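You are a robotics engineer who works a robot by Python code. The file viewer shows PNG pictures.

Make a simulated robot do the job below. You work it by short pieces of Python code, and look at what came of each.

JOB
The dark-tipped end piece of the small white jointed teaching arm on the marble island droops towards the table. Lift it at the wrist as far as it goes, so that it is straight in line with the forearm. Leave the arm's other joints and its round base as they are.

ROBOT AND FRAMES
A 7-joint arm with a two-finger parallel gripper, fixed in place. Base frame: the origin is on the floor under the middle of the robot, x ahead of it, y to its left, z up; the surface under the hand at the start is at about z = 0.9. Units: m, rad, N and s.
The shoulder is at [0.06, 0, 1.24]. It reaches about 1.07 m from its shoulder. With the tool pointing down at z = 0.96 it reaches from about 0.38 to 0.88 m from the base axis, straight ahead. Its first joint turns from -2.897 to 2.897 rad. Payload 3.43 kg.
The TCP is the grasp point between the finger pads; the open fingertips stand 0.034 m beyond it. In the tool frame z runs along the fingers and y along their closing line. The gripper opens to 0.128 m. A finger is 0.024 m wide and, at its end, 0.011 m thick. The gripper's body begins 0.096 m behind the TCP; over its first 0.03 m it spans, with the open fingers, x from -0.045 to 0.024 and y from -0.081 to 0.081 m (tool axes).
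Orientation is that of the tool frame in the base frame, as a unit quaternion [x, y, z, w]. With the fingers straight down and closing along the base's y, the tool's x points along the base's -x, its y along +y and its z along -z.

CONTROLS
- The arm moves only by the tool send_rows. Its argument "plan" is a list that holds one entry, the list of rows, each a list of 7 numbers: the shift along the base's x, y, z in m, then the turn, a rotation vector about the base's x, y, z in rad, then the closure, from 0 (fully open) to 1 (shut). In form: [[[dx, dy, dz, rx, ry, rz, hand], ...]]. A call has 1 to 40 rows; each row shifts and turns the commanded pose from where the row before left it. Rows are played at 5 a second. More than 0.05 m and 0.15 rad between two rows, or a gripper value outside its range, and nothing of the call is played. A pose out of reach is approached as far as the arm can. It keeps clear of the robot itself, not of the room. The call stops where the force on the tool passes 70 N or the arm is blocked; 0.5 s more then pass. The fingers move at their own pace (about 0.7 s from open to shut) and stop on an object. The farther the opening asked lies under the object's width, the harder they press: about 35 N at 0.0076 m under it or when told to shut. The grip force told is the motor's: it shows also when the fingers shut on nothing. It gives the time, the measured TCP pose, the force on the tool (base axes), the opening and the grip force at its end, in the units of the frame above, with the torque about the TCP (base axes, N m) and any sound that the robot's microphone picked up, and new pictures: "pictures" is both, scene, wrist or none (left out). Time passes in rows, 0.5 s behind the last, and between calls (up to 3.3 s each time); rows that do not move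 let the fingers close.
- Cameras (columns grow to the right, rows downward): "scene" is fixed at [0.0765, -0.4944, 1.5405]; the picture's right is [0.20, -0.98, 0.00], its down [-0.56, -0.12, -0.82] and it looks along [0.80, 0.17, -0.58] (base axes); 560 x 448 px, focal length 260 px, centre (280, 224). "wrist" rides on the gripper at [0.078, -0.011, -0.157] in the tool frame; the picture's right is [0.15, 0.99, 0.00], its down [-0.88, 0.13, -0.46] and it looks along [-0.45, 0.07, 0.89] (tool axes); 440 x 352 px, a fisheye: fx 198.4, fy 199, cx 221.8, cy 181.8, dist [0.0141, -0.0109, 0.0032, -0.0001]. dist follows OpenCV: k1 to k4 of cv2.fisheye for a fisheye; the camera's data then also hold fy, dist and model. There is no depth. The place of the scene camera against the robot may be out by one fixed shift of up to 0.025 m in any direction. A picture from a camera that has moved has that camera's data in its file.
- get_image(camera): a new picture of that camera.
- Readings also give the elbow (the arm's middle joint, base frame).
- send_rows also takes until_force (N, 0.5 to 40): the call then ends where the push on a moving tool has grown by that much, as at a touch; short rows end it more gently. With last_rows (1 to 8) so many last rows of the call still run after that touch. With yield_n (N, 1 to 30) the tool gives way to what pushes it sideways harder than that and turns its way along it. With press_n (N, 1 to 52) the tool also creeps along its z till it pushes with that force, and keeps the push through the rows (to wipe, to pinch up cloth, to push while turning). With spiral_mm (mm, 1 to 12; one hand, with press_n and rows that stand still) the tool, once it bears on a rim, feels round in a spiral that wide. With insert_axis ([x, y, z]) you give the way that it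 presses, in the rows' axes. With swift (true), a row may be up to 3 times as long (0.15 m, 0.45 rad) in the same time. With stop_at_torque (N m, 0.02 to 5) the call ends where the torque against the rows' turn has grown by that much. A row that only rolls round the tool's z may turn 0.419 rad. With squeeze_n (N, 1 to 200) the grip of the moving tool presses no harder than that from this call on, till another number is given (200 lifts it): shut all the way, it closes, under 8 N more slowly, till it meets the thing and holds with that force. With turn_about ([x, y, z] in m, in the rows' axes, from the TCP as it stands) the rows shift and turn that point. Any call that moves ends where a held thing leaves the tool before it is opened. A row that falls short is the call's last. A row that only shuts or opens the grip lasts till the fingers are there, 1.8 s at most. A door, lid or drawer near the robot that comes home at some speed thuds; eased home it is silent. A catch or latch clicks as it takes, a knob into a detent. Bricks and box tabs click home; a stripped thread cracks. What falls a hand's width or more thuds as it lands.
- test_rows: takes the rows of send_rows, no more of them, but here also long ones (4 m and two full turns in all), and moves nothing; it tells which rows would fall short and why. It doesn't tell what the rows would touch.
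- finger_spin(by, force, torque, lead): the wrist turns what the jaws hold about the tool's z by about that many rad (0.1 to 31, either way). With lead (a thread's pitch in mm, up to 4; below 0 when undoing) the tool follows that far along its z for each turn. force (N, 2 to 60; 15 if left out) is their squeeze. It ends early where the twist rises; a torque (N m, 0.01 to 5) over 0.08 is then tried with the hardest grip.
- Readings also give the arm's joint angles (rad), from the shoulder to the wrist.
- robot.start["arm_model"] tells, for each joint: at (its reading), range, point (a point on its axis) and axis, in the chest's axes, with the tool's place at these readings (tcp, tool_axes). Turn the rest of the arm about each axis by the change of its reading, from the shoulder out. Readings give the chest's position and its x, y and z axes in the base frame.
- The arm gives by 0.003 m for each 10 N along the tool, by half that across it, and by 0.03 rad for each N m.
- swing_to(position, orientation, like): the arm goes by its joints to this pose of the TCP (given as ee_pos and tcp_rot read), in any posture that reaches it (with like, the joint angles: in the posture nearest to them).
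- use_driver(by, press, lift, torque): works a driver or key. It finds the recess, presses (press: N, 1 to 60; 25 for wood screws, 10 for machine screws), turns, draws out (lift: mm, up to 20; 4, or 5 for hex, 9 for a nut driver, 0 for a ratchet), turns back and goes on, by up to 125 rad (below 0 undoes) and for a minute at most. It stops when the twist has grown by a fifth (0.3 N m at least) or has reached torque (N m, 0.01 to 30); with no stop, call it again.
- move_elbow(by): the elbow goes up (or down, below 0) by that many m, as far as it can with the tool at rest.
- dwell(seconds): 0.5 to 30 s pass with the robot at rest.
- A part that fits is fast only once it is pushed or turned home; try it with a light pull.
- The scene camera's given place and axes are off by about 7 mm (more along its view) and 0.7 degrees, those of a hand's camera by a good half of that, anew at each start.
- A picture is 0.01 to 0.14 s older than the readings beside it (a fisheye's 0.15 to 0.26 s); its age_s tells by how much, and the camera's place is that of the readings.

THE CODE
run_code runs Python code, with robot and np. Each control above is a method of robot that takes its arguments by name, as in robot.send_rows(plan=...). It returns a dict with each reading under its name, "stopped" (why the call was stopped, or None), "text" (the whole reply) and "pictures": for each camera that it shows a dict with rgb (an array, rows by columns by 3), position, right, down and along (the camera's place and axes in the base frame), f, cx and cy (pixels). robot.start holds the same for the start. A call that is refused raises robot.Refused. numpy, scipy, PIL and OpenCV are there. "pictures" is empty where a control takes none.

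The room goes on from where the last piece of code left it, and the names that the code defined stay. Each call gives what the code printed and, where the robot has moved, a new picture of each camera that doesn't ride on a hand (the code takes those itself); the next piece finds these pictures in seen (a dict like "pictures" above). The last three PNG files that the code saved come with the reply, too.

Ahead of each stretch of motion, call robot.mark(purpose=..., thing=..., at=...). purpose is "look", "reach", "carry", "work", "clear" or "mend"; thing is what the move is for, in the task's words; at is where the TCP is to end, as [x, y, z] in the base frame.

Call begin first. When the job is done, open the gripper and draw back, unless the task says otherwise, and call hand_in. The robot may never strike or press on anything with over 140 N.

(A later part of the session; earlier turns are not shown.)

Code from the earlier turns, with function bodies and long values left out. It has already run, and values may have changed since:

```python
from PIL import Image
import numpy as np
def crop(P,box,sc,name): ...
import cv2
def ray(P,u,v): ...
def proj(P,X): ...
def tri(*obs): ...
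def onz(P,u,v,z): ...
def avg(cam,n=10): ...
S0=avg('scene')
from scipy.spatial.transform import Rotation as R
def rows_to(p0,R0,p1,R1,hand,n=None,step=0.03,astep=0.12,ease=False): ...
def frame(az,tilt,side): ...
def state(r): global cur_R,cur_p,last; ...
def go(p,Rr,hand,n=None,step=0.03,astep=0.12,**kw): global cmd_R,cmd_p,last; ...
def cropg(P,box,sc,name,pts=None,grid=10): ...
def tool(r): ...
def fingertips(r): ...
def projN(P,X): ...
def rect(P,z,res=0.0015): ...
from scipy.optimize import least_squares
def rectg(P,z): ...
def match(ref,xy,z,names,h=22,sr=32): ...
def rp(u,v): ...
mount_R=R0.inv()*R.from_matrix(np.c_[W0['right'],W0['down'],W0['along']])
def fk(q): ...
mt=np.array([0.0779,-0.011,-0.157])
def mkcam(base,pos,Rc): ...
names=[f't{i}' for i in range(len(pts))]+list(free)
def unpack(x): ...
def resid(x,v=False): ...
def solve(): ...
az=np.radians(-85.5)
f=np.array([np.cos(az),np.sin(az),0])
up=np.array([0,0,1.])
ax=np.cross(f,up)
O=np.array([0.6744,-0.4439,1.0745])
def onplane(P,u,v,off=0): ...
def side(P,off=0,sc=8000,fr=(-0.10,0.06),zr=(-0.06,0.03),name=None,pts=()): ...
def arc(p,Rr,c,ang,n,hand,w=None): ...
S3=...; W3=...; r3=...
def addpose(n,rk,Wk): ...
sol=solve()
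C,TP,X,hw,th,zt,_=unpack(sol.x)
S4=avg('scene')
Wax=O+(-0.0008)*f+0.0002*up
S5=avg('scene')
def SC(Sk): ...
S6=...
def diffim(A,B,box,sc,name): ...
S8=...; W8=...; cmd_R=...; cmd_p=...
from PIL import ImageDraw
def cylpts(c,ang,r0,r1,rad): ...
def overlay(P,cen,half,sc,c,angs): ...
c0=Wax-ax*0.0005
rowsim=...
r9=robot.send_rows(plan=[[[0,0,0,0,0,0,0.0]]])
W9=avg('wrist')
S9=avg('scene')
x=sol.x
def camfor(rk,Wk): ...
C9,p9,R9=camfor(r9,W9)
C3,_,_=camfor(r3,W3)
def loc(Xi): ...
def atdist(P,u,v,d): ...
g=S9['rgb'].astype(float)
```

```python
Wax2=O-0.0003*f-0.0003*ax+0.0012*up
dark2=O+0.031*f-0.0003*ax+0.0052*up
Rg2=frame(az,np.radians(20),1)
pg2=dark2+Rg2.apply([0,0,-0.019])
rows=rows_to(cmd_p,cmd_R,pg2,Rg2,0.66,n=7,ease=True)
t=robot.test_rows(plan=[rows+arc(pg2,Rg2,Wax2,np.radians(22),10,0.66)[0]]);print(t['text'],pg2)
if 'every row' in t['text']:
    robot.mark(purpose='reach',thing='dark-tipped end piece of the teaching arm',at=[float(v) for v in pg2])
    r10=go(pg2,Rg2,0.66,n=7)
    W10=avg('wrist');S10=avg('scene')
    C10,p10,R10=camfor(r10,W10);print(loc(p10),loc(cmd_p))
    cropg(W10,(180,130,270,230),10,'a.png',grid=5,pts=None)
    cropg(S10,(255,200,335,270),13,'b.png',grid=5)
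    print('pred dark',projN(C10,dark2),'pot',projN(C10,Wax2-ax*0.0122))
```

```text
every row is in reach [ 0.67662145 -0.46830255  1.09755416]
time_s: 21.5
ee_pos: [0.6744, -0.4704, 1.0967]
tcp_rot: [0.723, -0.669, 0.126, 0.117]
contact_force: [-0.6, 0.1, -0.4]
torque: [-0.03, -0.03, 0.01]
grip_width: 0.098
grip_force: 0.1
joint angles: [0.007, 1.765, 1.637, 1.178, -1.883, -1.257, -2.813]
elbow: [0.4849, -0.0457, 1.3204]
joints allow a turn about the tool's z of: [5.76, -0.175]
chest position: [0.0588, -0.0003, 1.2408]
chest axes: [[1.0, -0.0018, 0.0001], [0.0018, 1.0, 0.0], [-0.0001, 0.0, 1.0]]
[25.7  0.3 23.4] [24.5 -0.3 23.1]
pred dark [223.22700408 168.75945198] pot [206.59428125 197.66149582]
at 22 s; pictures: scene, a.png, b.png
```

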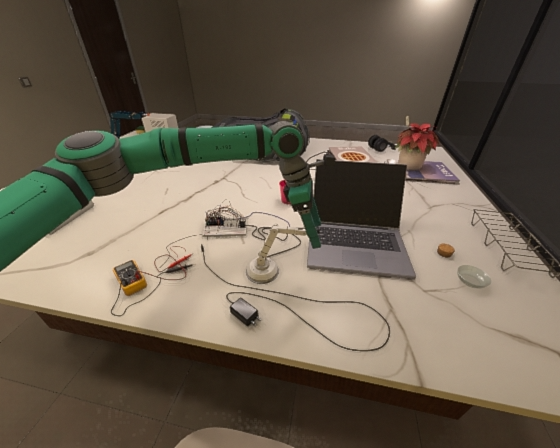

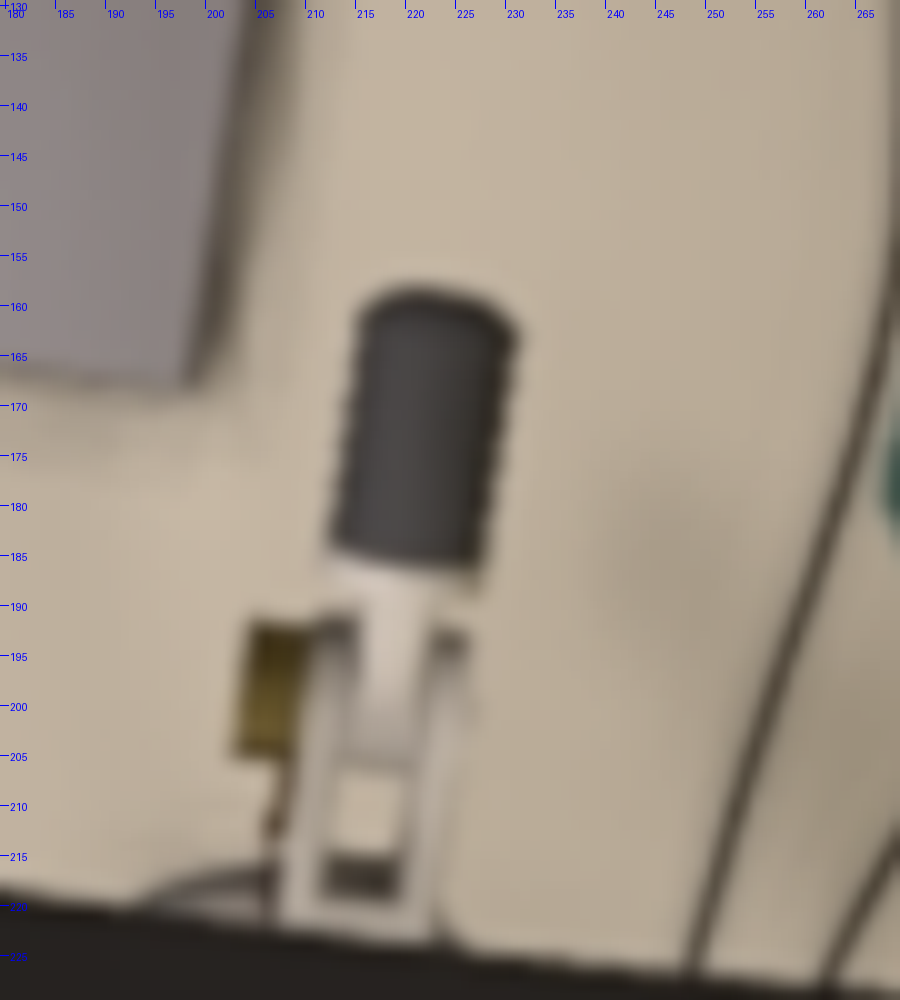

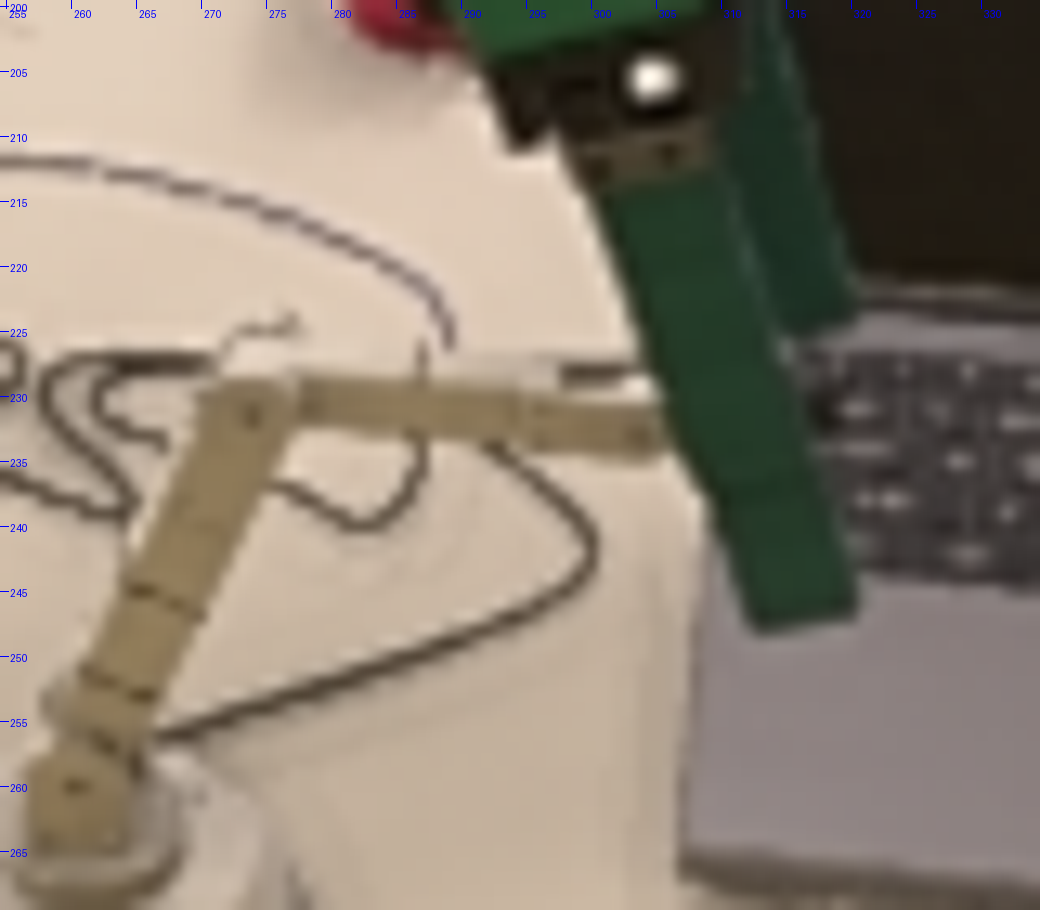

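```python
d=-ax*0.0018-f*0.001
robot.mark(purpose='reach',thing='dark-tipped end piece of the teaching arm',at=[float(v) for v in cmd_p+d])
rows=[[*map(float,d),0,0,0,0.72]]+[[0,0,0,0,0,0,1.0]]*3
r11=robot.send_rows(plan=[rows],squeeze_n=10);print(r11['text']);cmd_p=cmd_p+d
W11=avg('wrist');S11=avg('scene')
C11,p11,R11=camfor(r11,W11);print(loc(p11),loc(cmd_p))
cropg(W11,(180,130,270,230),10,'a.png',grid=5,pts=None)
diffim(S3,S11,(240,215,325,290),12,'b.png')
```

```text
time_s: 27.8
ee_pos: [0.6782, -0.4694, 1.0971]
tcp_rot: [0.724, -0.668, 0.128, 0.117]
contact_force: [-0.9, 0.0, 1.1]
mean force: [-0.15, 0.67, 0.12]
torque: [0.0, 0.0, -0.02]
grip_width: 0.0156
grip_force: 9.1
joint angles: [0.003, 1.759, 1.63, 1.182, -1.878, -1.255, -2.813]
elbow: [0.4826, -0.0411, 1.3203]
joints allow a turn about the tool's z of: [5.76, -0.175]
chest position: [0.0608, -0.0005, 1.2393]
chest axes: [[1.0, -0.0001, 0.0], [0.0001, 1.0, 0.0], [0.0, 0.0, 1.0]]
[25.3 -1.3 23. ] [23.5 -2.1 23.1]
at 28 s; pictures: scene, a.png, b.png
```

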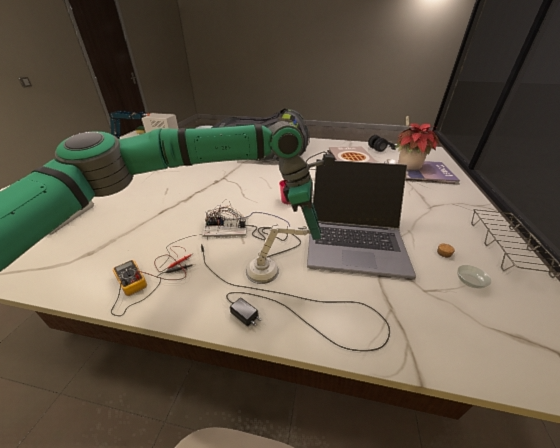

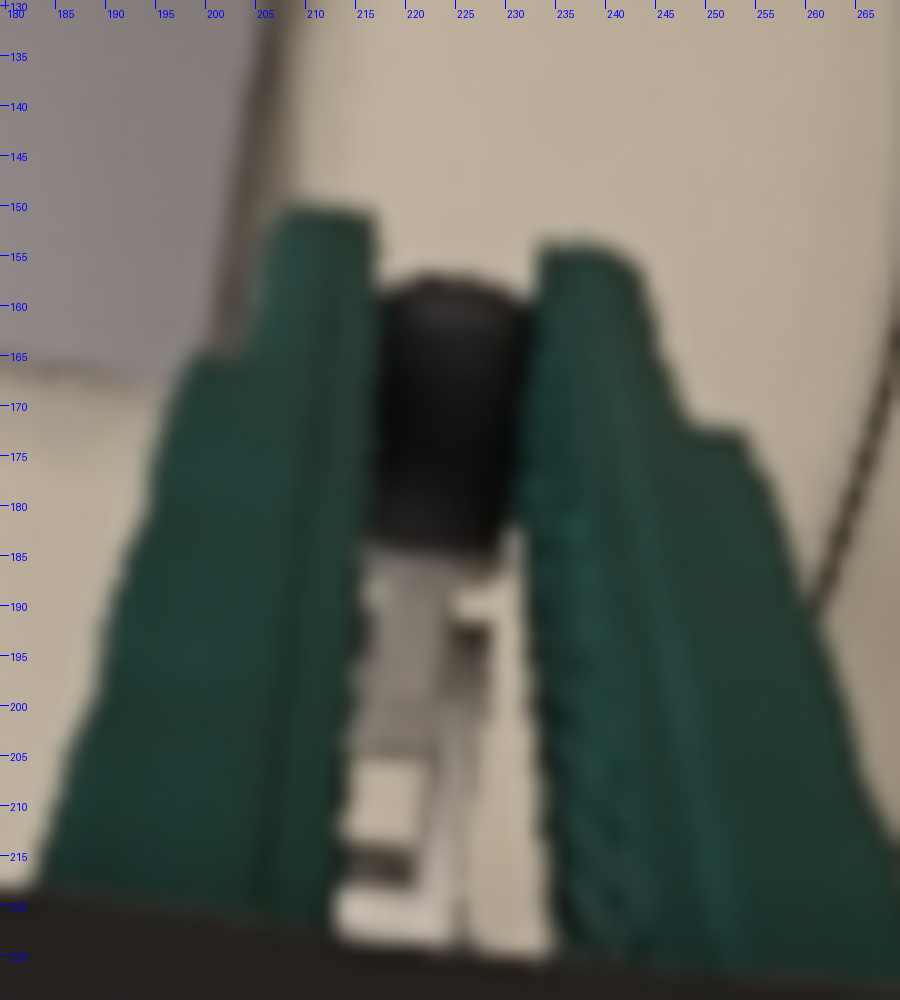

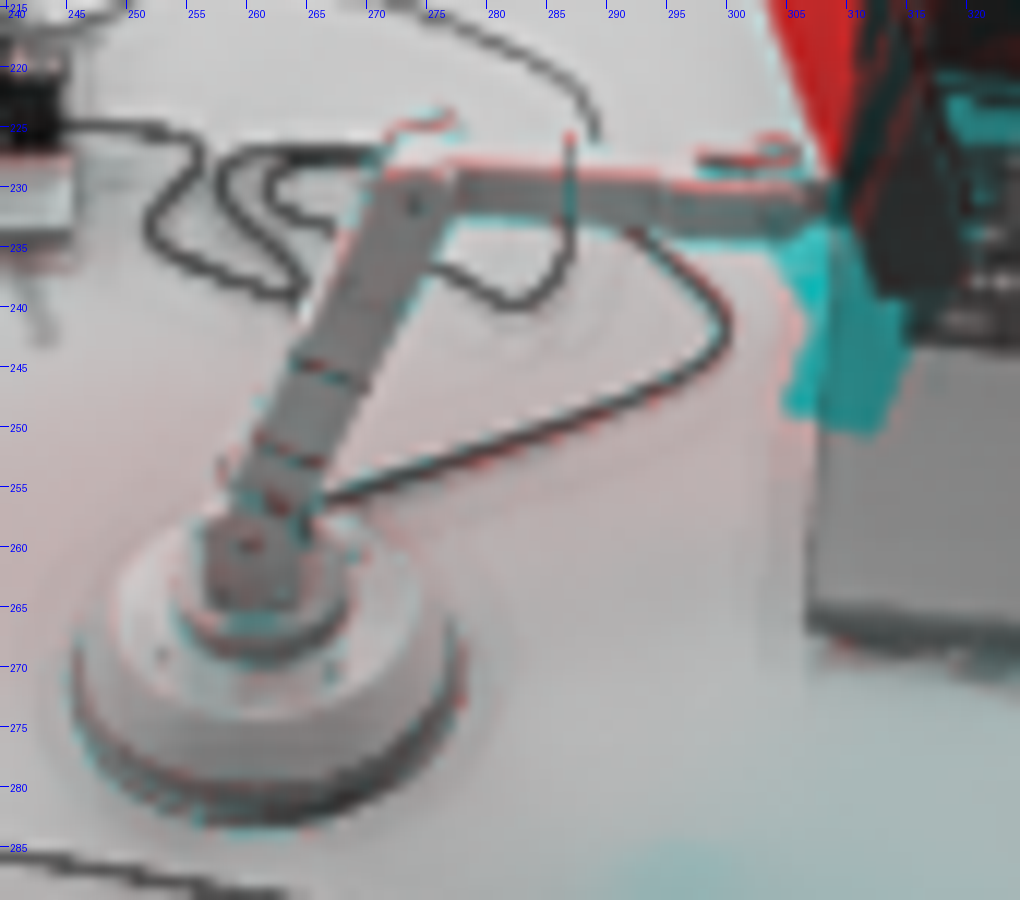

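```python
Wc=Wax2-0.001*f
rows,pe,Re=arc(cmd_p,cmd_R,Wc,np.radians(12),10,1.0)
t=robot.test_rows(plan=[rows]);print(t['text'])
def turned(a,b): return np.degrees((fk(b['joint angles'])[1]*fk(a['joint angles'])[1].inv()).as_rotvec()@ax)
def prof(*Ws):
    for Wk in Ws:
        g=Wk['rgb'].astype(float).mean(2)
        print(g[153:162,224].round(0),g[202:222,217].round(0),g[185:196,227].round(0))
if 'every row' in t['text']:
    robot.mark(purpose='work',thing='dark-tipped end piece of the teaching arm',at=[float(v) for v in pe])
    r12=robot.send_rows(plan=[rows],stop_at_torque=0.06);print(r12['text'],r12['stopped'])
    W12=avg('wrist');S12=avg('scene')
    print('turned',turned(r11,r12))
    C12,p12,R12=camfor(r12,W12);print(loc(p12),loc(pe))
    diffim(S11,S12,(240,215,325,290),12,'a.png')
    diffim(W11,W12,(200,145,245,230),12,'b.png')
    side(SC(S12),0.009,name='c.png',sc=7000)
    prof(W11,W12)
```

```text
every row is in reach
time_s: 30.5
ee_pos: [0.6783, -0.4625, 1.1002]
tcp_rot: [0.707, -0.652, 0.204, 0.185]
contact_force: [-1.2, -1.0, 0.7]
torque: [-0.03, 0.01, 0.1]
grip_width: 0.0156
grip_force: 9.2
joint angles: [-0.131, 1.705, 1.573, 1.339, -1.866, -1.065, -2.82]
elbow: [0.492, 0.0157, 1.2978]
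joints allow a turn about the tool's z of: [5.76, -0.175]
chest position: [0.0609, -0.0005, 1.2393]
chest axes: [[1.0, 0.0, 0.0], [0.0, 1.0, 0.0], [0.0, 0.0, 1.0]] None
turned 11.842660431533329
[18.6 -2.1 26.4] [18.4 -2.1 27.7]
[174. 175. 176. 162. 108.  58.  44.  48.  49.] [122. 121. 116. 121. 150. 170. 173. 173. 174. 175. 174. 155. 104.  69.
  65.  72. 104. 152. 178. 184.] [ 44.  64.  82. 112. 150. 168. 147.  89.  47.  51.  64.]
[177. 178. 180. 167. 118.  69.  47.  46.  46.] [ 86.  82.  81. 106. 153. 180. 183. 182. 182. 182. 182. 183. 183. 172.
 132. 100. 121. 151. 164. 166.] [ 22.  35.  59. 101. 149. 173. 154.  94.  47.  46.  59.]
at 31 s; pictures: scene, a.png, b.png, c.png
```

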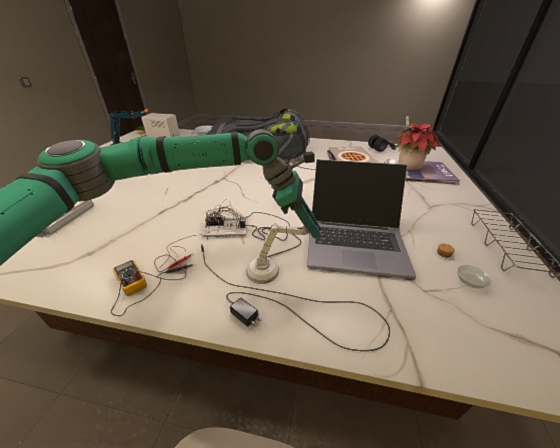

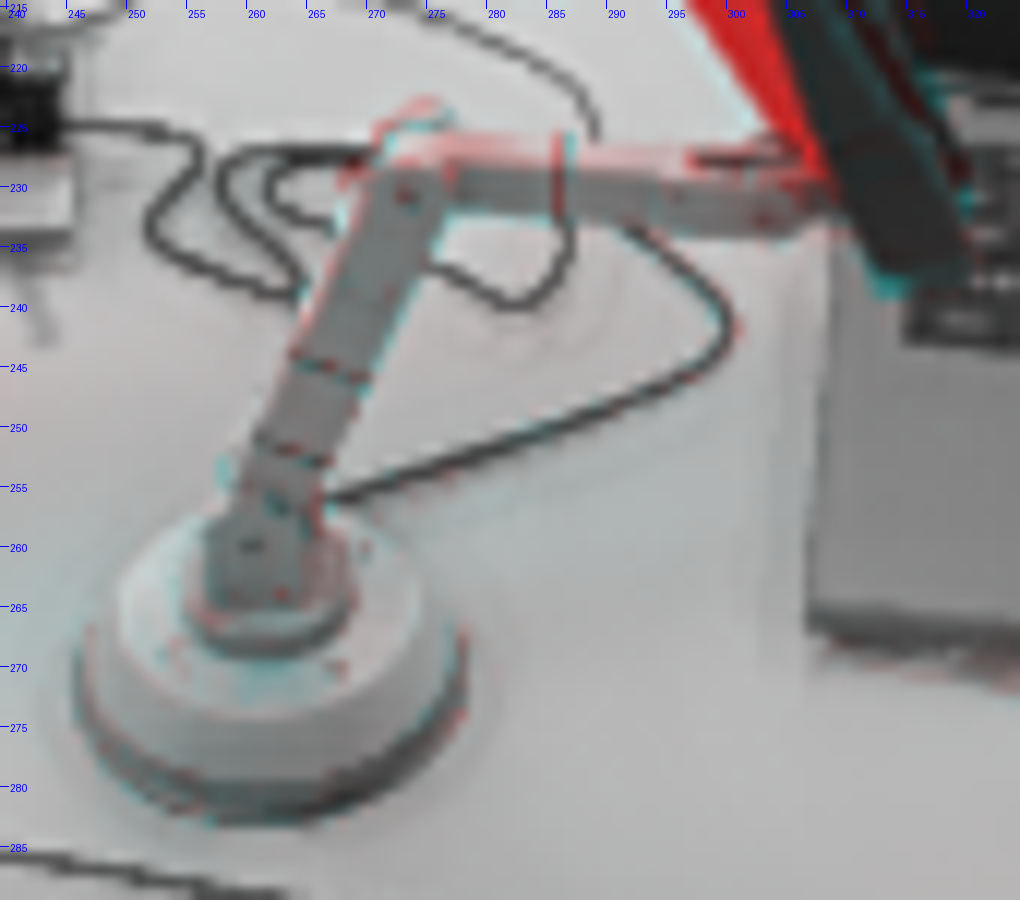

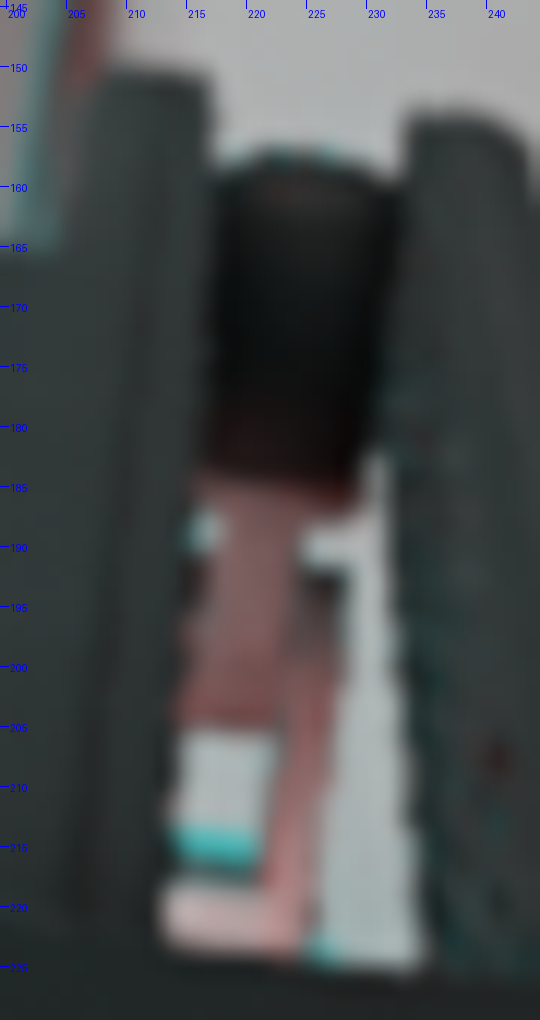

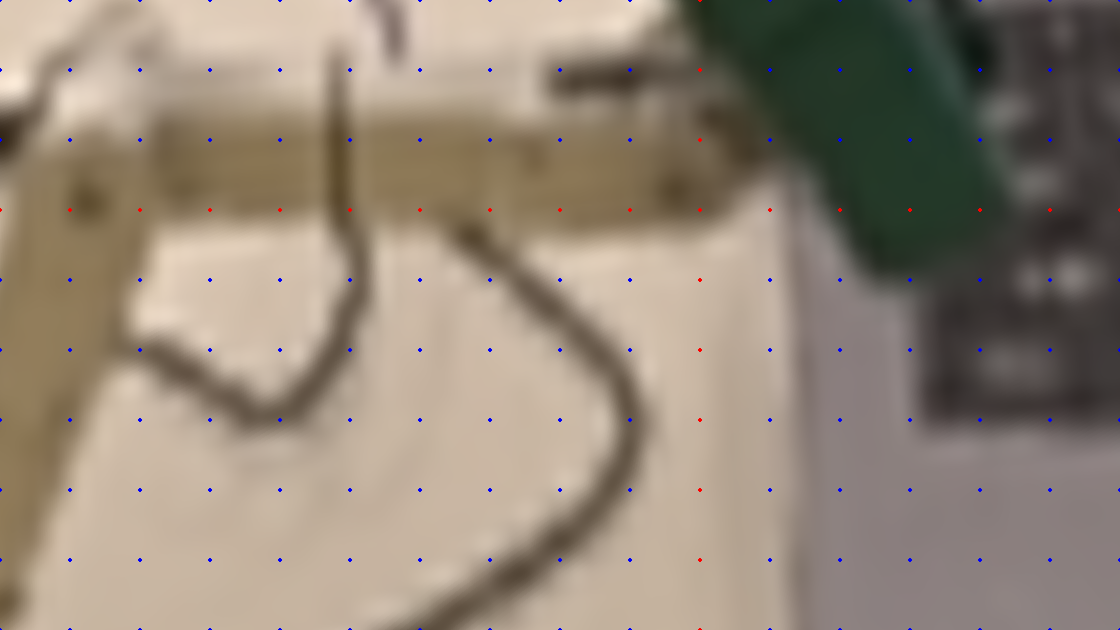

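```python
cmd_p,cmd_R=pe,Re
robot.mark(purpose='clear',thing='dark-tipped end piece of the teaching arm',at=[float(v) for v in cmd_p])
r13=robot.send_rows(plan=[[[0,0,0,0,0,0,0.78]]]);print(r13['text'])
W13=avg('wrist');S13=avg('scene')
def two(A,B,box,sc,name):
    ims=[]
    for P in (A,B):
        cropg(P,box,sc,'tmp.jpg',grid=5);ims.append(np.array(Image.open('tmp.jpg')))
    Image.fromarray(np.hstack(ims)).save(name)
two(S12,S13,(295,218,325,245),20,'a.png')
two(W12,W13,(200,145,245,230),12,'b.png')
diffim(S12,S13,(265,215,325,250),18,'c.png')
prof(W12,W13)
```

```text
time_s: 31.1
ee_pos: [0.678, -0.4617, 1.1034]
tcp_rot: [0.707, -0.651, 0.204, 0.185]
contact_force: [-0.8, 0.3, -0.1]
mean force: [-0.07, -0.3, -0.39]
torque: [0.02, -0.04, 0.02]
grip_width: 0.0285
grip_force: 0.0
joint angles: [-0.133, 1.705, 1.571, 1.339, -1.866, -1.065, -2.82]
elbow: [0.4926, 0.0153, 1.2985]
joints allow a turn about the tool's z of: [5.76, -0.175]
chest position: [0.0609, -0.0005, 1.2393]
chest axes: [[1.0, 0.0002, 0.0], [-0.0002, 1.0, 0.0], [0.0, 0.0, 1.0]]
[177. 178. 180. 167. 118.  69.  47.  46.  46.] [ 86.  82.  81. 106. 153. 180. 183. 182. 182. 182. 182. 183. 183. 172.
 132. 100. 121. 151. 164. 166.] [ 22.  35.  59. 101. 149. 173. 154.  94.  47.  46.  59.]
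[169. 170. 171. 158. 113.  66.  47.  49.  52.] [ 81.  74.  73. 100. 145. 170. 174. 173. 172. 172. 172. 172. 173. 162.
 123.  95. 115. 135. 141. 141.] [ 31.  46.  67. 102. 144. 164. 144.  88.  48.  47.  54.]
at 31 s; pictures: scene, a.png, b.png, c.png
```

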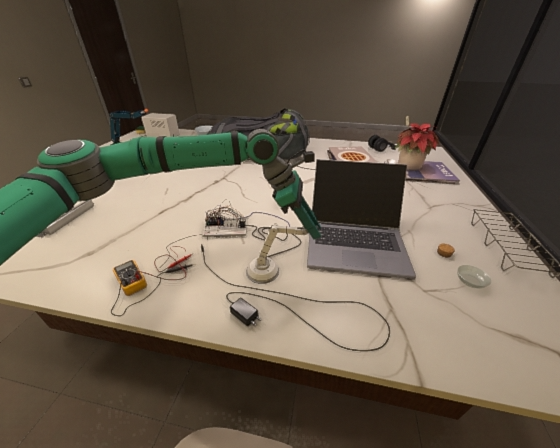

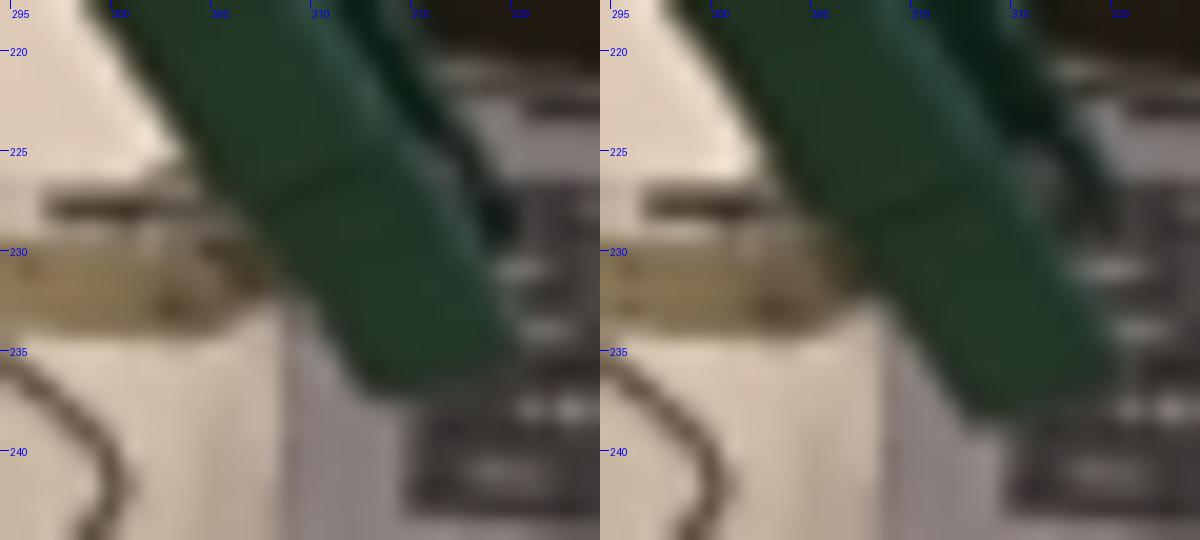

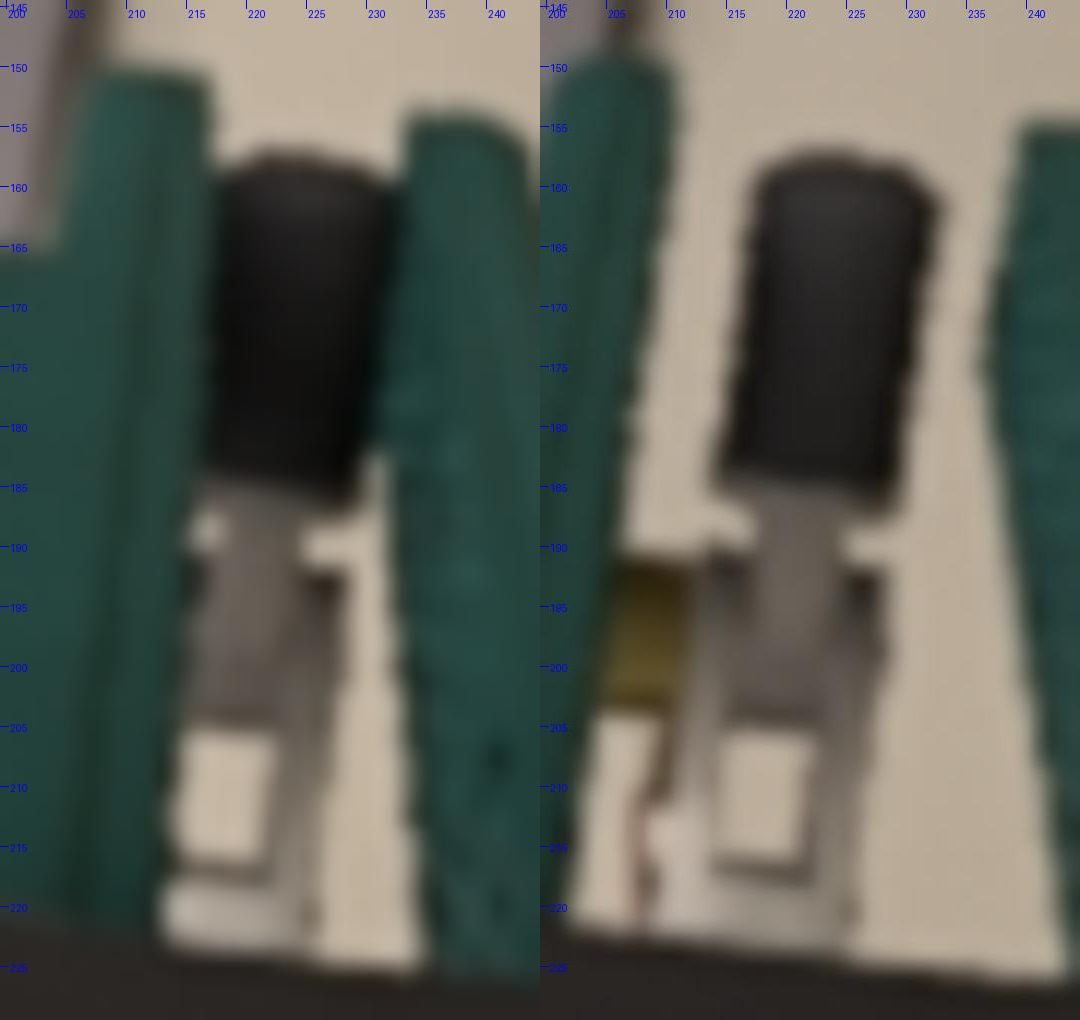

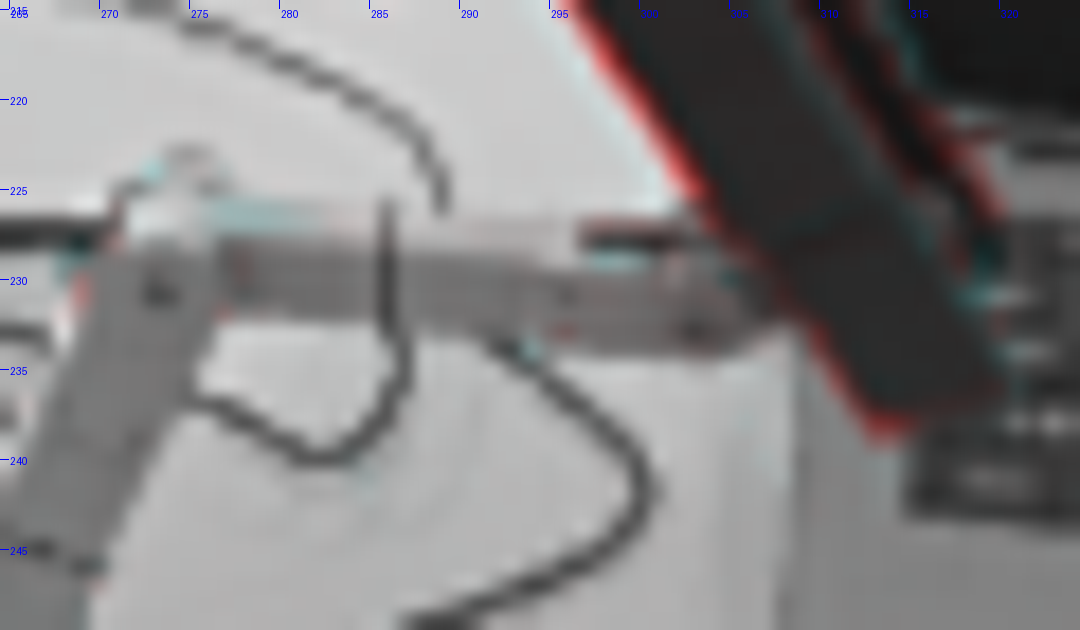

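```python
robot.mark(purpose='reach',thing='dark-tipped end piece of the teaching arm',at=[float(v) for v in cmd_p])
r14=robot.send_rows(plan=[[[0,0,0,0,0,0,1.0]]],squeeze_n=10);print(r14['text'])
W14=avg('wrist');S14=avg('scene')
C14,p14,R14=camfor(r14,W14);print(loc(p14),loc(cmd_p))
Wc=O-0.0026*f+0.0012*up
rows,pe,Re=arc(cmd_p,cmd_R,Wc,np.radians(16),12,1.0)
t=robot.test_rows(plan=[rows]);print(t['text'])
if 'every row' in t['text'] and r14['grip_force']>5 and abs(r14['grip_width']-0.0157)<0.001:
    robot.mark(purpose='work',thing='dark-tipped end piece of the teaching arm',at=[float(v) for v in pe])
    r15=robot.send_rows(plan=[rows],stop_at_torque=0.06);print(r15['text'],r15['stopped'])
    W15=avg('wrist');S15=avg('scene')
    print('turned',turned(r14,r15))
    C15,p15,R15=camfor(r15,W15);print(loc(p15),loc(pe))
    diffim(S14,S15,(240,215,325,290),12,'a.png')
    two(W14,W15,(200,145,245,230),12,'b.png')
    side(SC(S15),0.009,name='c.png',sc=7000)
    prof(W14,W15)
```

```text
time_s: 32.5
ee_pos: [0.6779, -0.4619, 1.103]
tcp_rot: [0.707, -0.651, 0.204, 0.185]
contact_force: [0.9, -0.8, 0.1]
mean force: [0.05, -0.13, 0.11]
torque: [0.0, 0.01, -0.03]
grip_width: 0.0157
grip_force: 7.1
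joint angles: [-0.131, 1.705, 1.571, 1.339, -1.866, -1.065, -2.82]
elbow: [0.4935, 0.0161, 1.3019]
joints allow a turn about the tool's z of: [5.76, -0.175]
chest position: [0.0609, -0.0006, 1.2393]
chest axes: [[1.0, 0.0002, 0.0], [-0.0002, 1.0, 0.0], [0.0, 0.0, 1.0]]
[18.6 -1.8 28.2] [18.4 -2.1 27.7]
every row is in reach
time_s: 33.7
ee_pos: [0.6775, -0.461, 1.1027]
tcp_rot: [0.701, -0.648, 0.219, 0.203]
contact_force: [-1.1, -0.5, 0.0]
torque: [0.0, 0.04, 0.05]
grip_width: 0.0157
grip_force: 7.7
joint angles: [-0.159, 1.681, 1.55, 1.363, -1.864, -1.035, -2.808]
elbow: [0.4951, 0.0278, 1.2852]
joints allow a turn about the tool's z of: [5.76, -0.175]
chest position: [0.0606, -0.0006, 1.2393]
chest axes: [[1.0, -0.0006, 0.0001], [0.0006, 1.0, 0.0001], [-0.0001, -0.0001, 1.0]]
stopped in row 4: the torque grew by the amount asked; the commanded pose is now the measured one stopped in row 4: the torque grew by the amount asked; the commanded pose is now the measured one
turned 2.7092381284247757
[16.5 -2.2 28.5] [10.3 -2.1 32.5]
[172. 173. 174. 162. 115.  66.  45.  45.  46.] [ 87.  85.  85. 108. 152. 176. 179. 178. 178. 178. 178. 178. 180. 170.
 132. 106. 130. 153. 161. 161.] [ 22.  35.  57.  99. 146. 170. 151.  93.  52.  52.  58.]
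[172. 172. 173. 162. 116.  69.  48.  48.  49.] [ 77.  72.  69.  93. 144. 173. 178. 176. 175. 175. 176. 177. 178. 173.
 150. 131. 138. 151. 156. 156.] [ 23.  35.  55.  93. 139. 168. 155. 100.  57.  51.  58.]
at 34 s; pictures: scene, a.png, b.png, c.png
```

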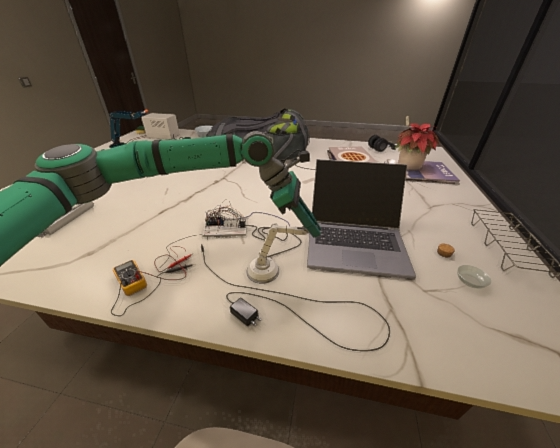

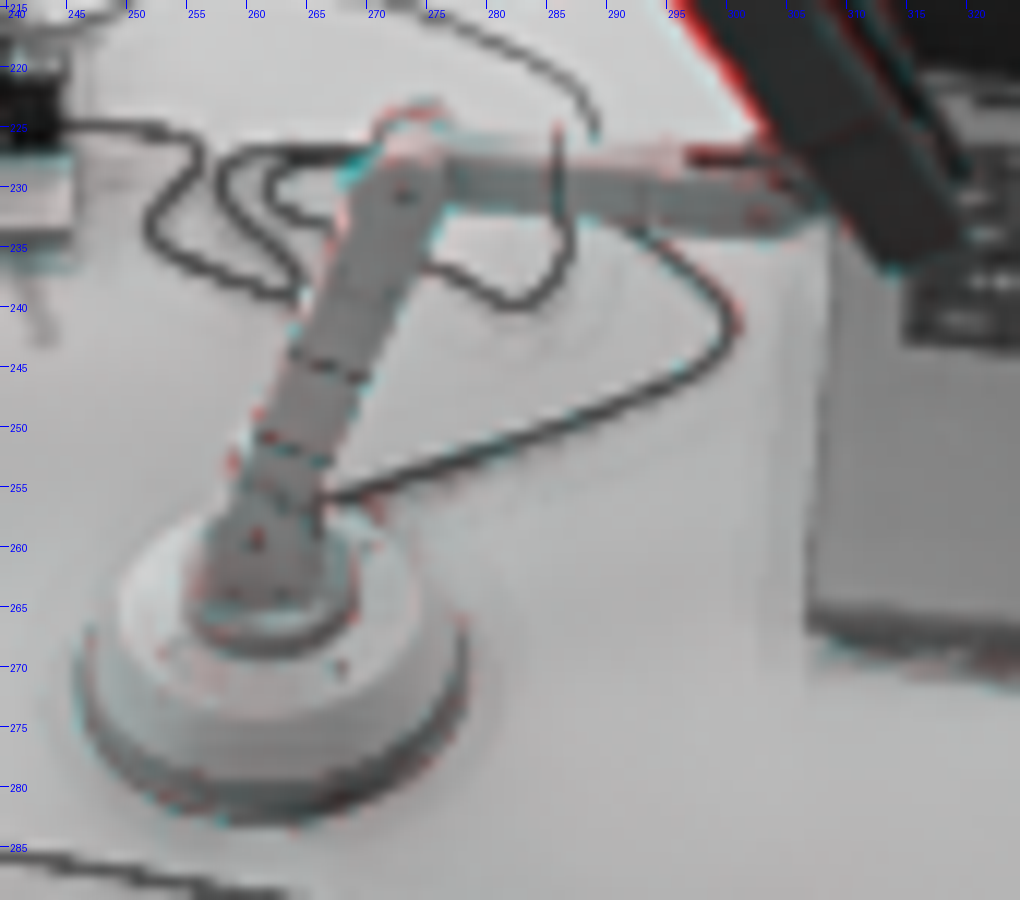

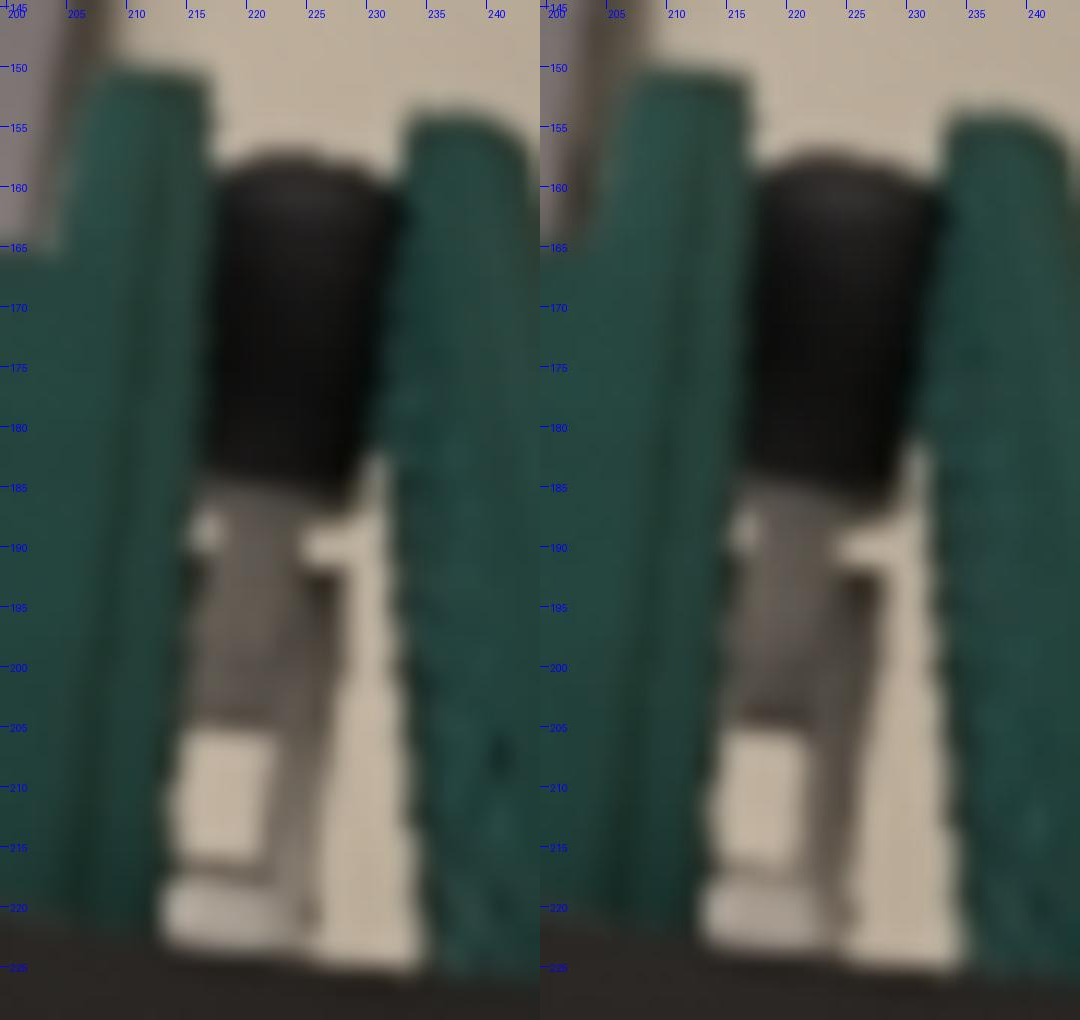

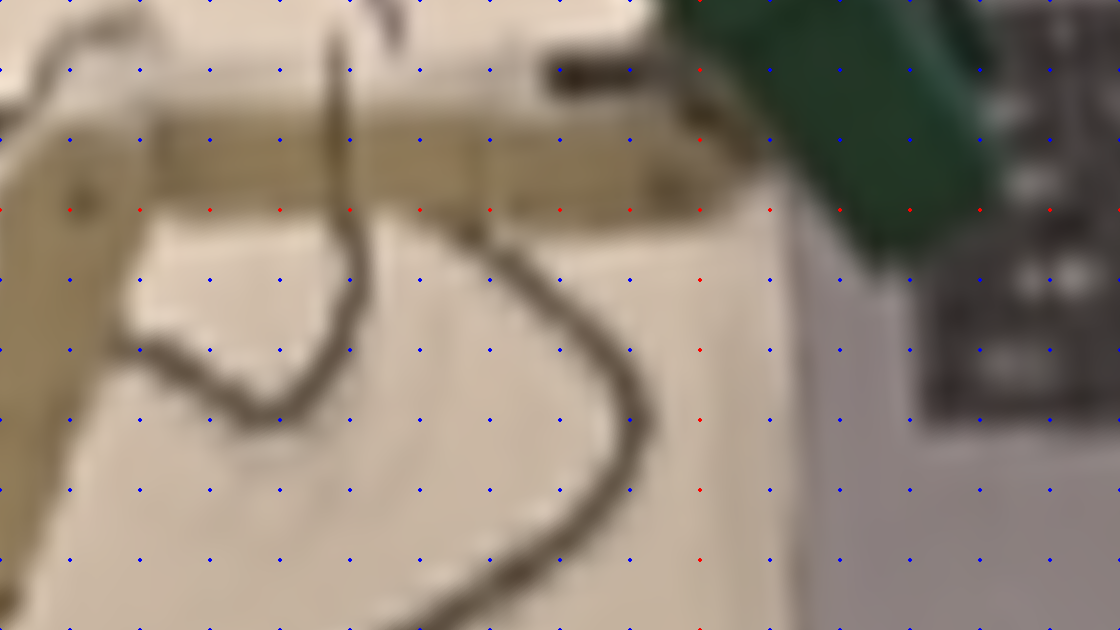

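```python
def track(A,B,box):
    a=A['rgb'].astype(np.float32).mean(2);b=B['rgb'].astype(np.float32).mean(2)
    hp=lambda g:cv2.GaussianBlur(np.log(g+20),(0,0),0.7)-cv2.GaussianBlur(np.log(g+20),(0,0),3)
    a,b=hp(a),hp(b);U,V=np.meshgrid(np.arange(box[0],box[2],dtype=np.float32),np.arange(box[1],box[3],dtype=np.float32))
    from scipy.ndimage import map_coordinates
    T=a[box[1]:box[3],box[0]:box[2]]
    s=least_squares(lambda d:(map_coordinates(b,[V+d[1],U+d[0]],order=3)*d[2]-T).ravel(),[0,0,1],loss='soft_l1',f_scale=0.03,diff_step=None,x_scale=1)
    return s.x[:2].round(2)
Ss=dict(S3=S3,S4=S4,S5=S5,S6=S6,S8=S8,S9=S9,S10=S10,S11=S11,S12=S12,S13=S13,S14=S14,S15=S15)
for n,Sk in Ss.items():
    print(n,'base',track(S0,Sk,(243,268,281,286)),'shoulder',track(S0,Sk,(254,256,267,268)),'upper',track(S0,Sk,(260,241,273,250)),'elbow',track(S0,Sk,(268,229,280,237)),'fore',track(S0,Sk,(283,229,300,237)),'ref',track(S0,Sk,(228,296,262,328)))
two(S0,S15,(240,245,285,290),13,'a.png')
crop(W15,(0,0,440,352),2,'b.png')
```

```text
S3 base [-0.01 -0.02] shoulder [-0.05  0.03] upper [0. 0.] elbow [0.02 0.04] fore [0.01 0.07] ref [0.01 0.01]
S4 base [-0.01 -0.02] shoulder [ 0.04 -0.03] upper [ 0.03 -0.16] elbow [-0.08 -0.02] fore [0.04 0.11] ref [0.01 0.03]
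S5 base [ 0.18 -0.13] shoulder [ 0.17 -0.11] upper [-0.  0.] elbow [-0.36 -0.15] fore [-0.09  0.11] ref [ 0.   -0.01]
S6 base [ 0.18 -0.13] shoulder [0.32 0.03] upper [ 0.08 -0.06] elbow [-0.08 -0.13] fore [ 0.02 -0.08] ref [-0.01 -0.05]
S8 base [ 0.17 -0.14] shoulder [ 0.19 -0.17] upper [ 0.13 -0.02] elbow [-0.22 -0.07] fore [-0.1  -0.12] ref [-0.04 -0.07]
S9 base [ 0.2  -0.12] shoulder [ 0.37 -0.17] upper [ 0.17 -0.21] elbow [-0.42 -0.08] fore [ 0.4 -0. ] ref [-0.05 -0.08]
S10 base [ 0.16 -0.14] shoulder [ 0.14 -0.01] upper [ 0.01 -0.01] elbow [-0.29 -0.28] fore [-0.39 -0.39] ref [0.01 0.  ]
S11 base [ 0.21 -0.15] shoulder [ 0.28 -0.03] upper [0.12 0.01] elbow [-0.14 -0.35] fore [-0.42 -0.56] ref [ 0.01 -0.  ]
S12 base [ 0.54 -0.32] shoulder [ 0.61 -0.46] upper [ 0.1  -0.65] elbow [-0.86 -0.59] fore [-0.55 -0.79] ref [ 0. -0.]
S13 base [ 0.52 -0.33] shoulder [0.22 0.35] upper [-0.01 -0.25] elbow [-0.78 -0.54] fore [-0.57 -0.84] ref [ 0.01 -0.  ]
S14 base [ 0.52 -0.32] shoulder [ 0.33 -0.32] upper [ 0.09 -0.51] elbow [-0.74 -0.68] fore [-0.66 -0.81] ref [ 0. -0.]
S15 base [ 0.63 -0.3 ] shoulder [-0.14  0.51] upper [-0.09 -0.41] elbow [-1.04 -0.72] fore [-0.16 -0.69] ref [ 0.   -0.01]
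at 34 s; pictures: a.png, b.png
```

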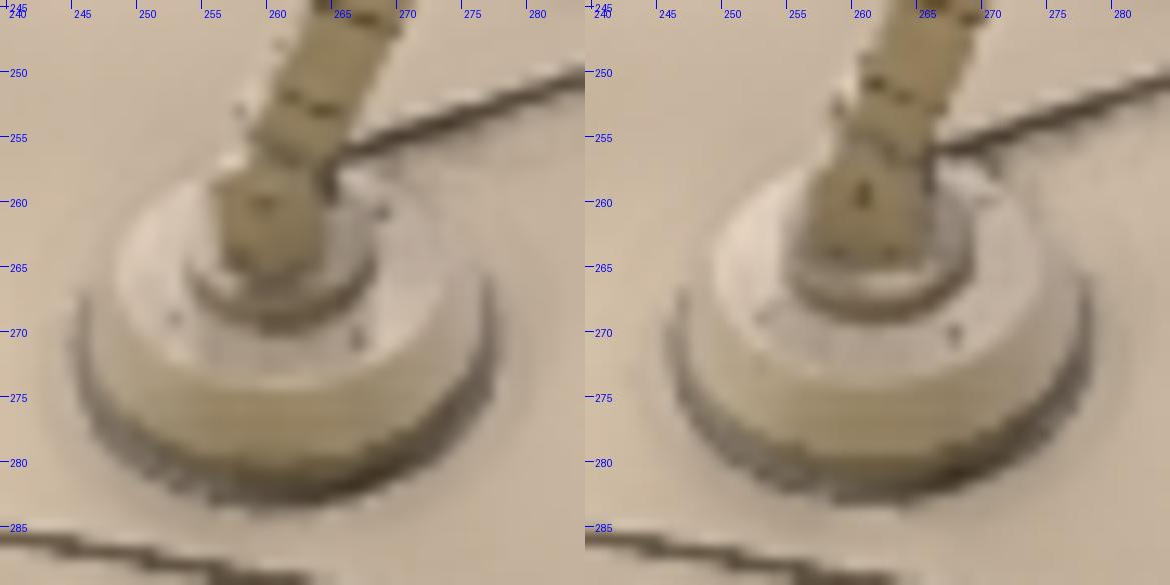

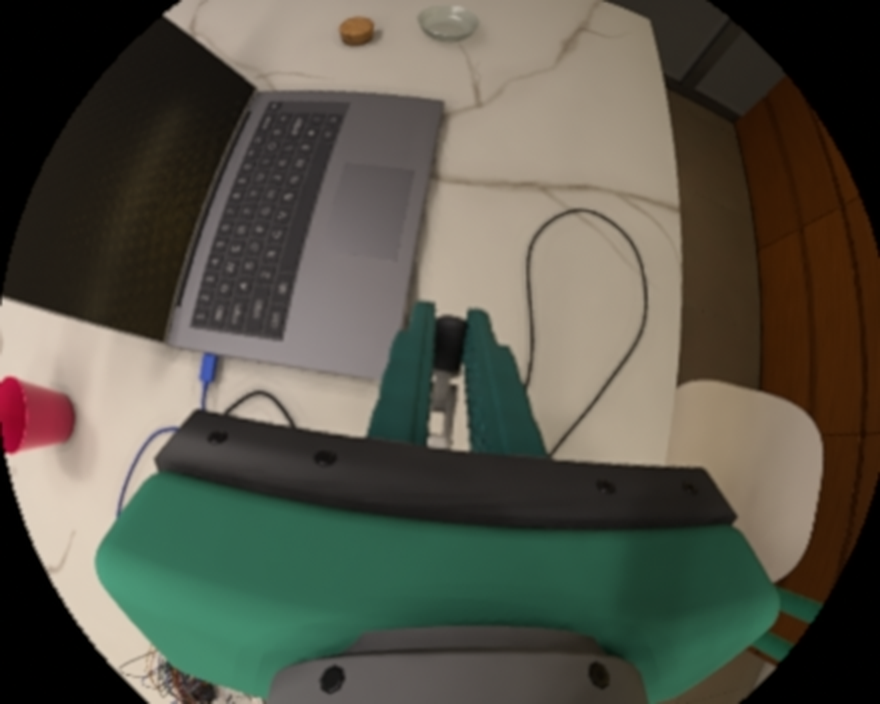

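```python
cmd_p,cmd_R=p15,R15
Wc=O-0.0042*f+0.0012*up
rows,pe,Re=arc(cmd_p,cmd_R,Wc,np.radians(7),8,1.0)
t=robot.test_rows(plan=[rows]);print(t['text'])
if 'every row' in t['text']:
    robot.mark(purpose='work',thing='dark-tipped end piece of the teaching arm',at=[float(v) for v in pe])
    r16=robot.send_rows(plan=[rows],stop_at_torque=0.12);print(r16['text'],r16['stopped'])
    W16=avg('wrist');S16=avg('scene')
    print('turned',turned(r15,r16))
    C16,p16,R16=camfor(r16,W16);print(loc(p16),loc(pe))
    diffim(S15,S16,(240,215,325,290),12,'a.png')
    two(W15,W16,(200,145,245,230),12,'b.png')
    side(SC(S16),0.009,name='c.png',sc=7000)
    prof(W15,W16)
    print('base',track(S0,S16,(243,268,281,286)),'elbow',track(S0,S16,(268,229,280,237)))
```

```text
every row is in reach
time_s: 35.6
ee_pos: [0.6774, -0.458, 1.1045]
tcp_rot: [0.687, -0.633, 0.261, 0.243]
contact_force: [-0.7, 0.7, -0.3]
torque: [0.02, 0.06, -0.01]
grip_width: 0.0157
grip_force: 7.2
joint angles: [-0.218, 1.623, 1.511, 1.426, -1.848, -0.942, -2.794]
elbow: [0.4909, 0.055, 1.2662]
joints allow a turn about the tool's z of: [5.76, -0.175]
chest position: [0.0608, -0.0005, 1.2393]
chest axes: [[1.0, -0.0002, 0.0], [0.0002, 1.0, 0.0], [0.0, 0.0, 1.0]] None
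turned 7.036077145163062
[14.3 -2.3 30.5] [13.  -2.2 30.8]
[172. 172. 173. 162. 116.  69.  48.  48.  49.] [ 77.  72.  69.  93. 144. 173. 178. 176. 175. 175. 176. 177. 178. 173.
 150. 131. 138. 151. 156. 156.] [ 23.  35.  55.  93. 139. 168. 155. 100.  57.  51.  58.]
[171. 172. 173. 161. 117.  74.  57.  58.  58.] [ 71.  66.  64.  92. 143. 172. 177. 176. 176. 176. 176. 177. 179. 172.
 140. 110. 107. 112. 113. 114.] [ 23.  35.  56.  97. 143. 167. 150.  93.  51.  49.  55.]
base [ 0.71 -0.37] elbow [-0.74 -0.41]
at 36 s; pictures: scene, a.png, b.png, c.png
```

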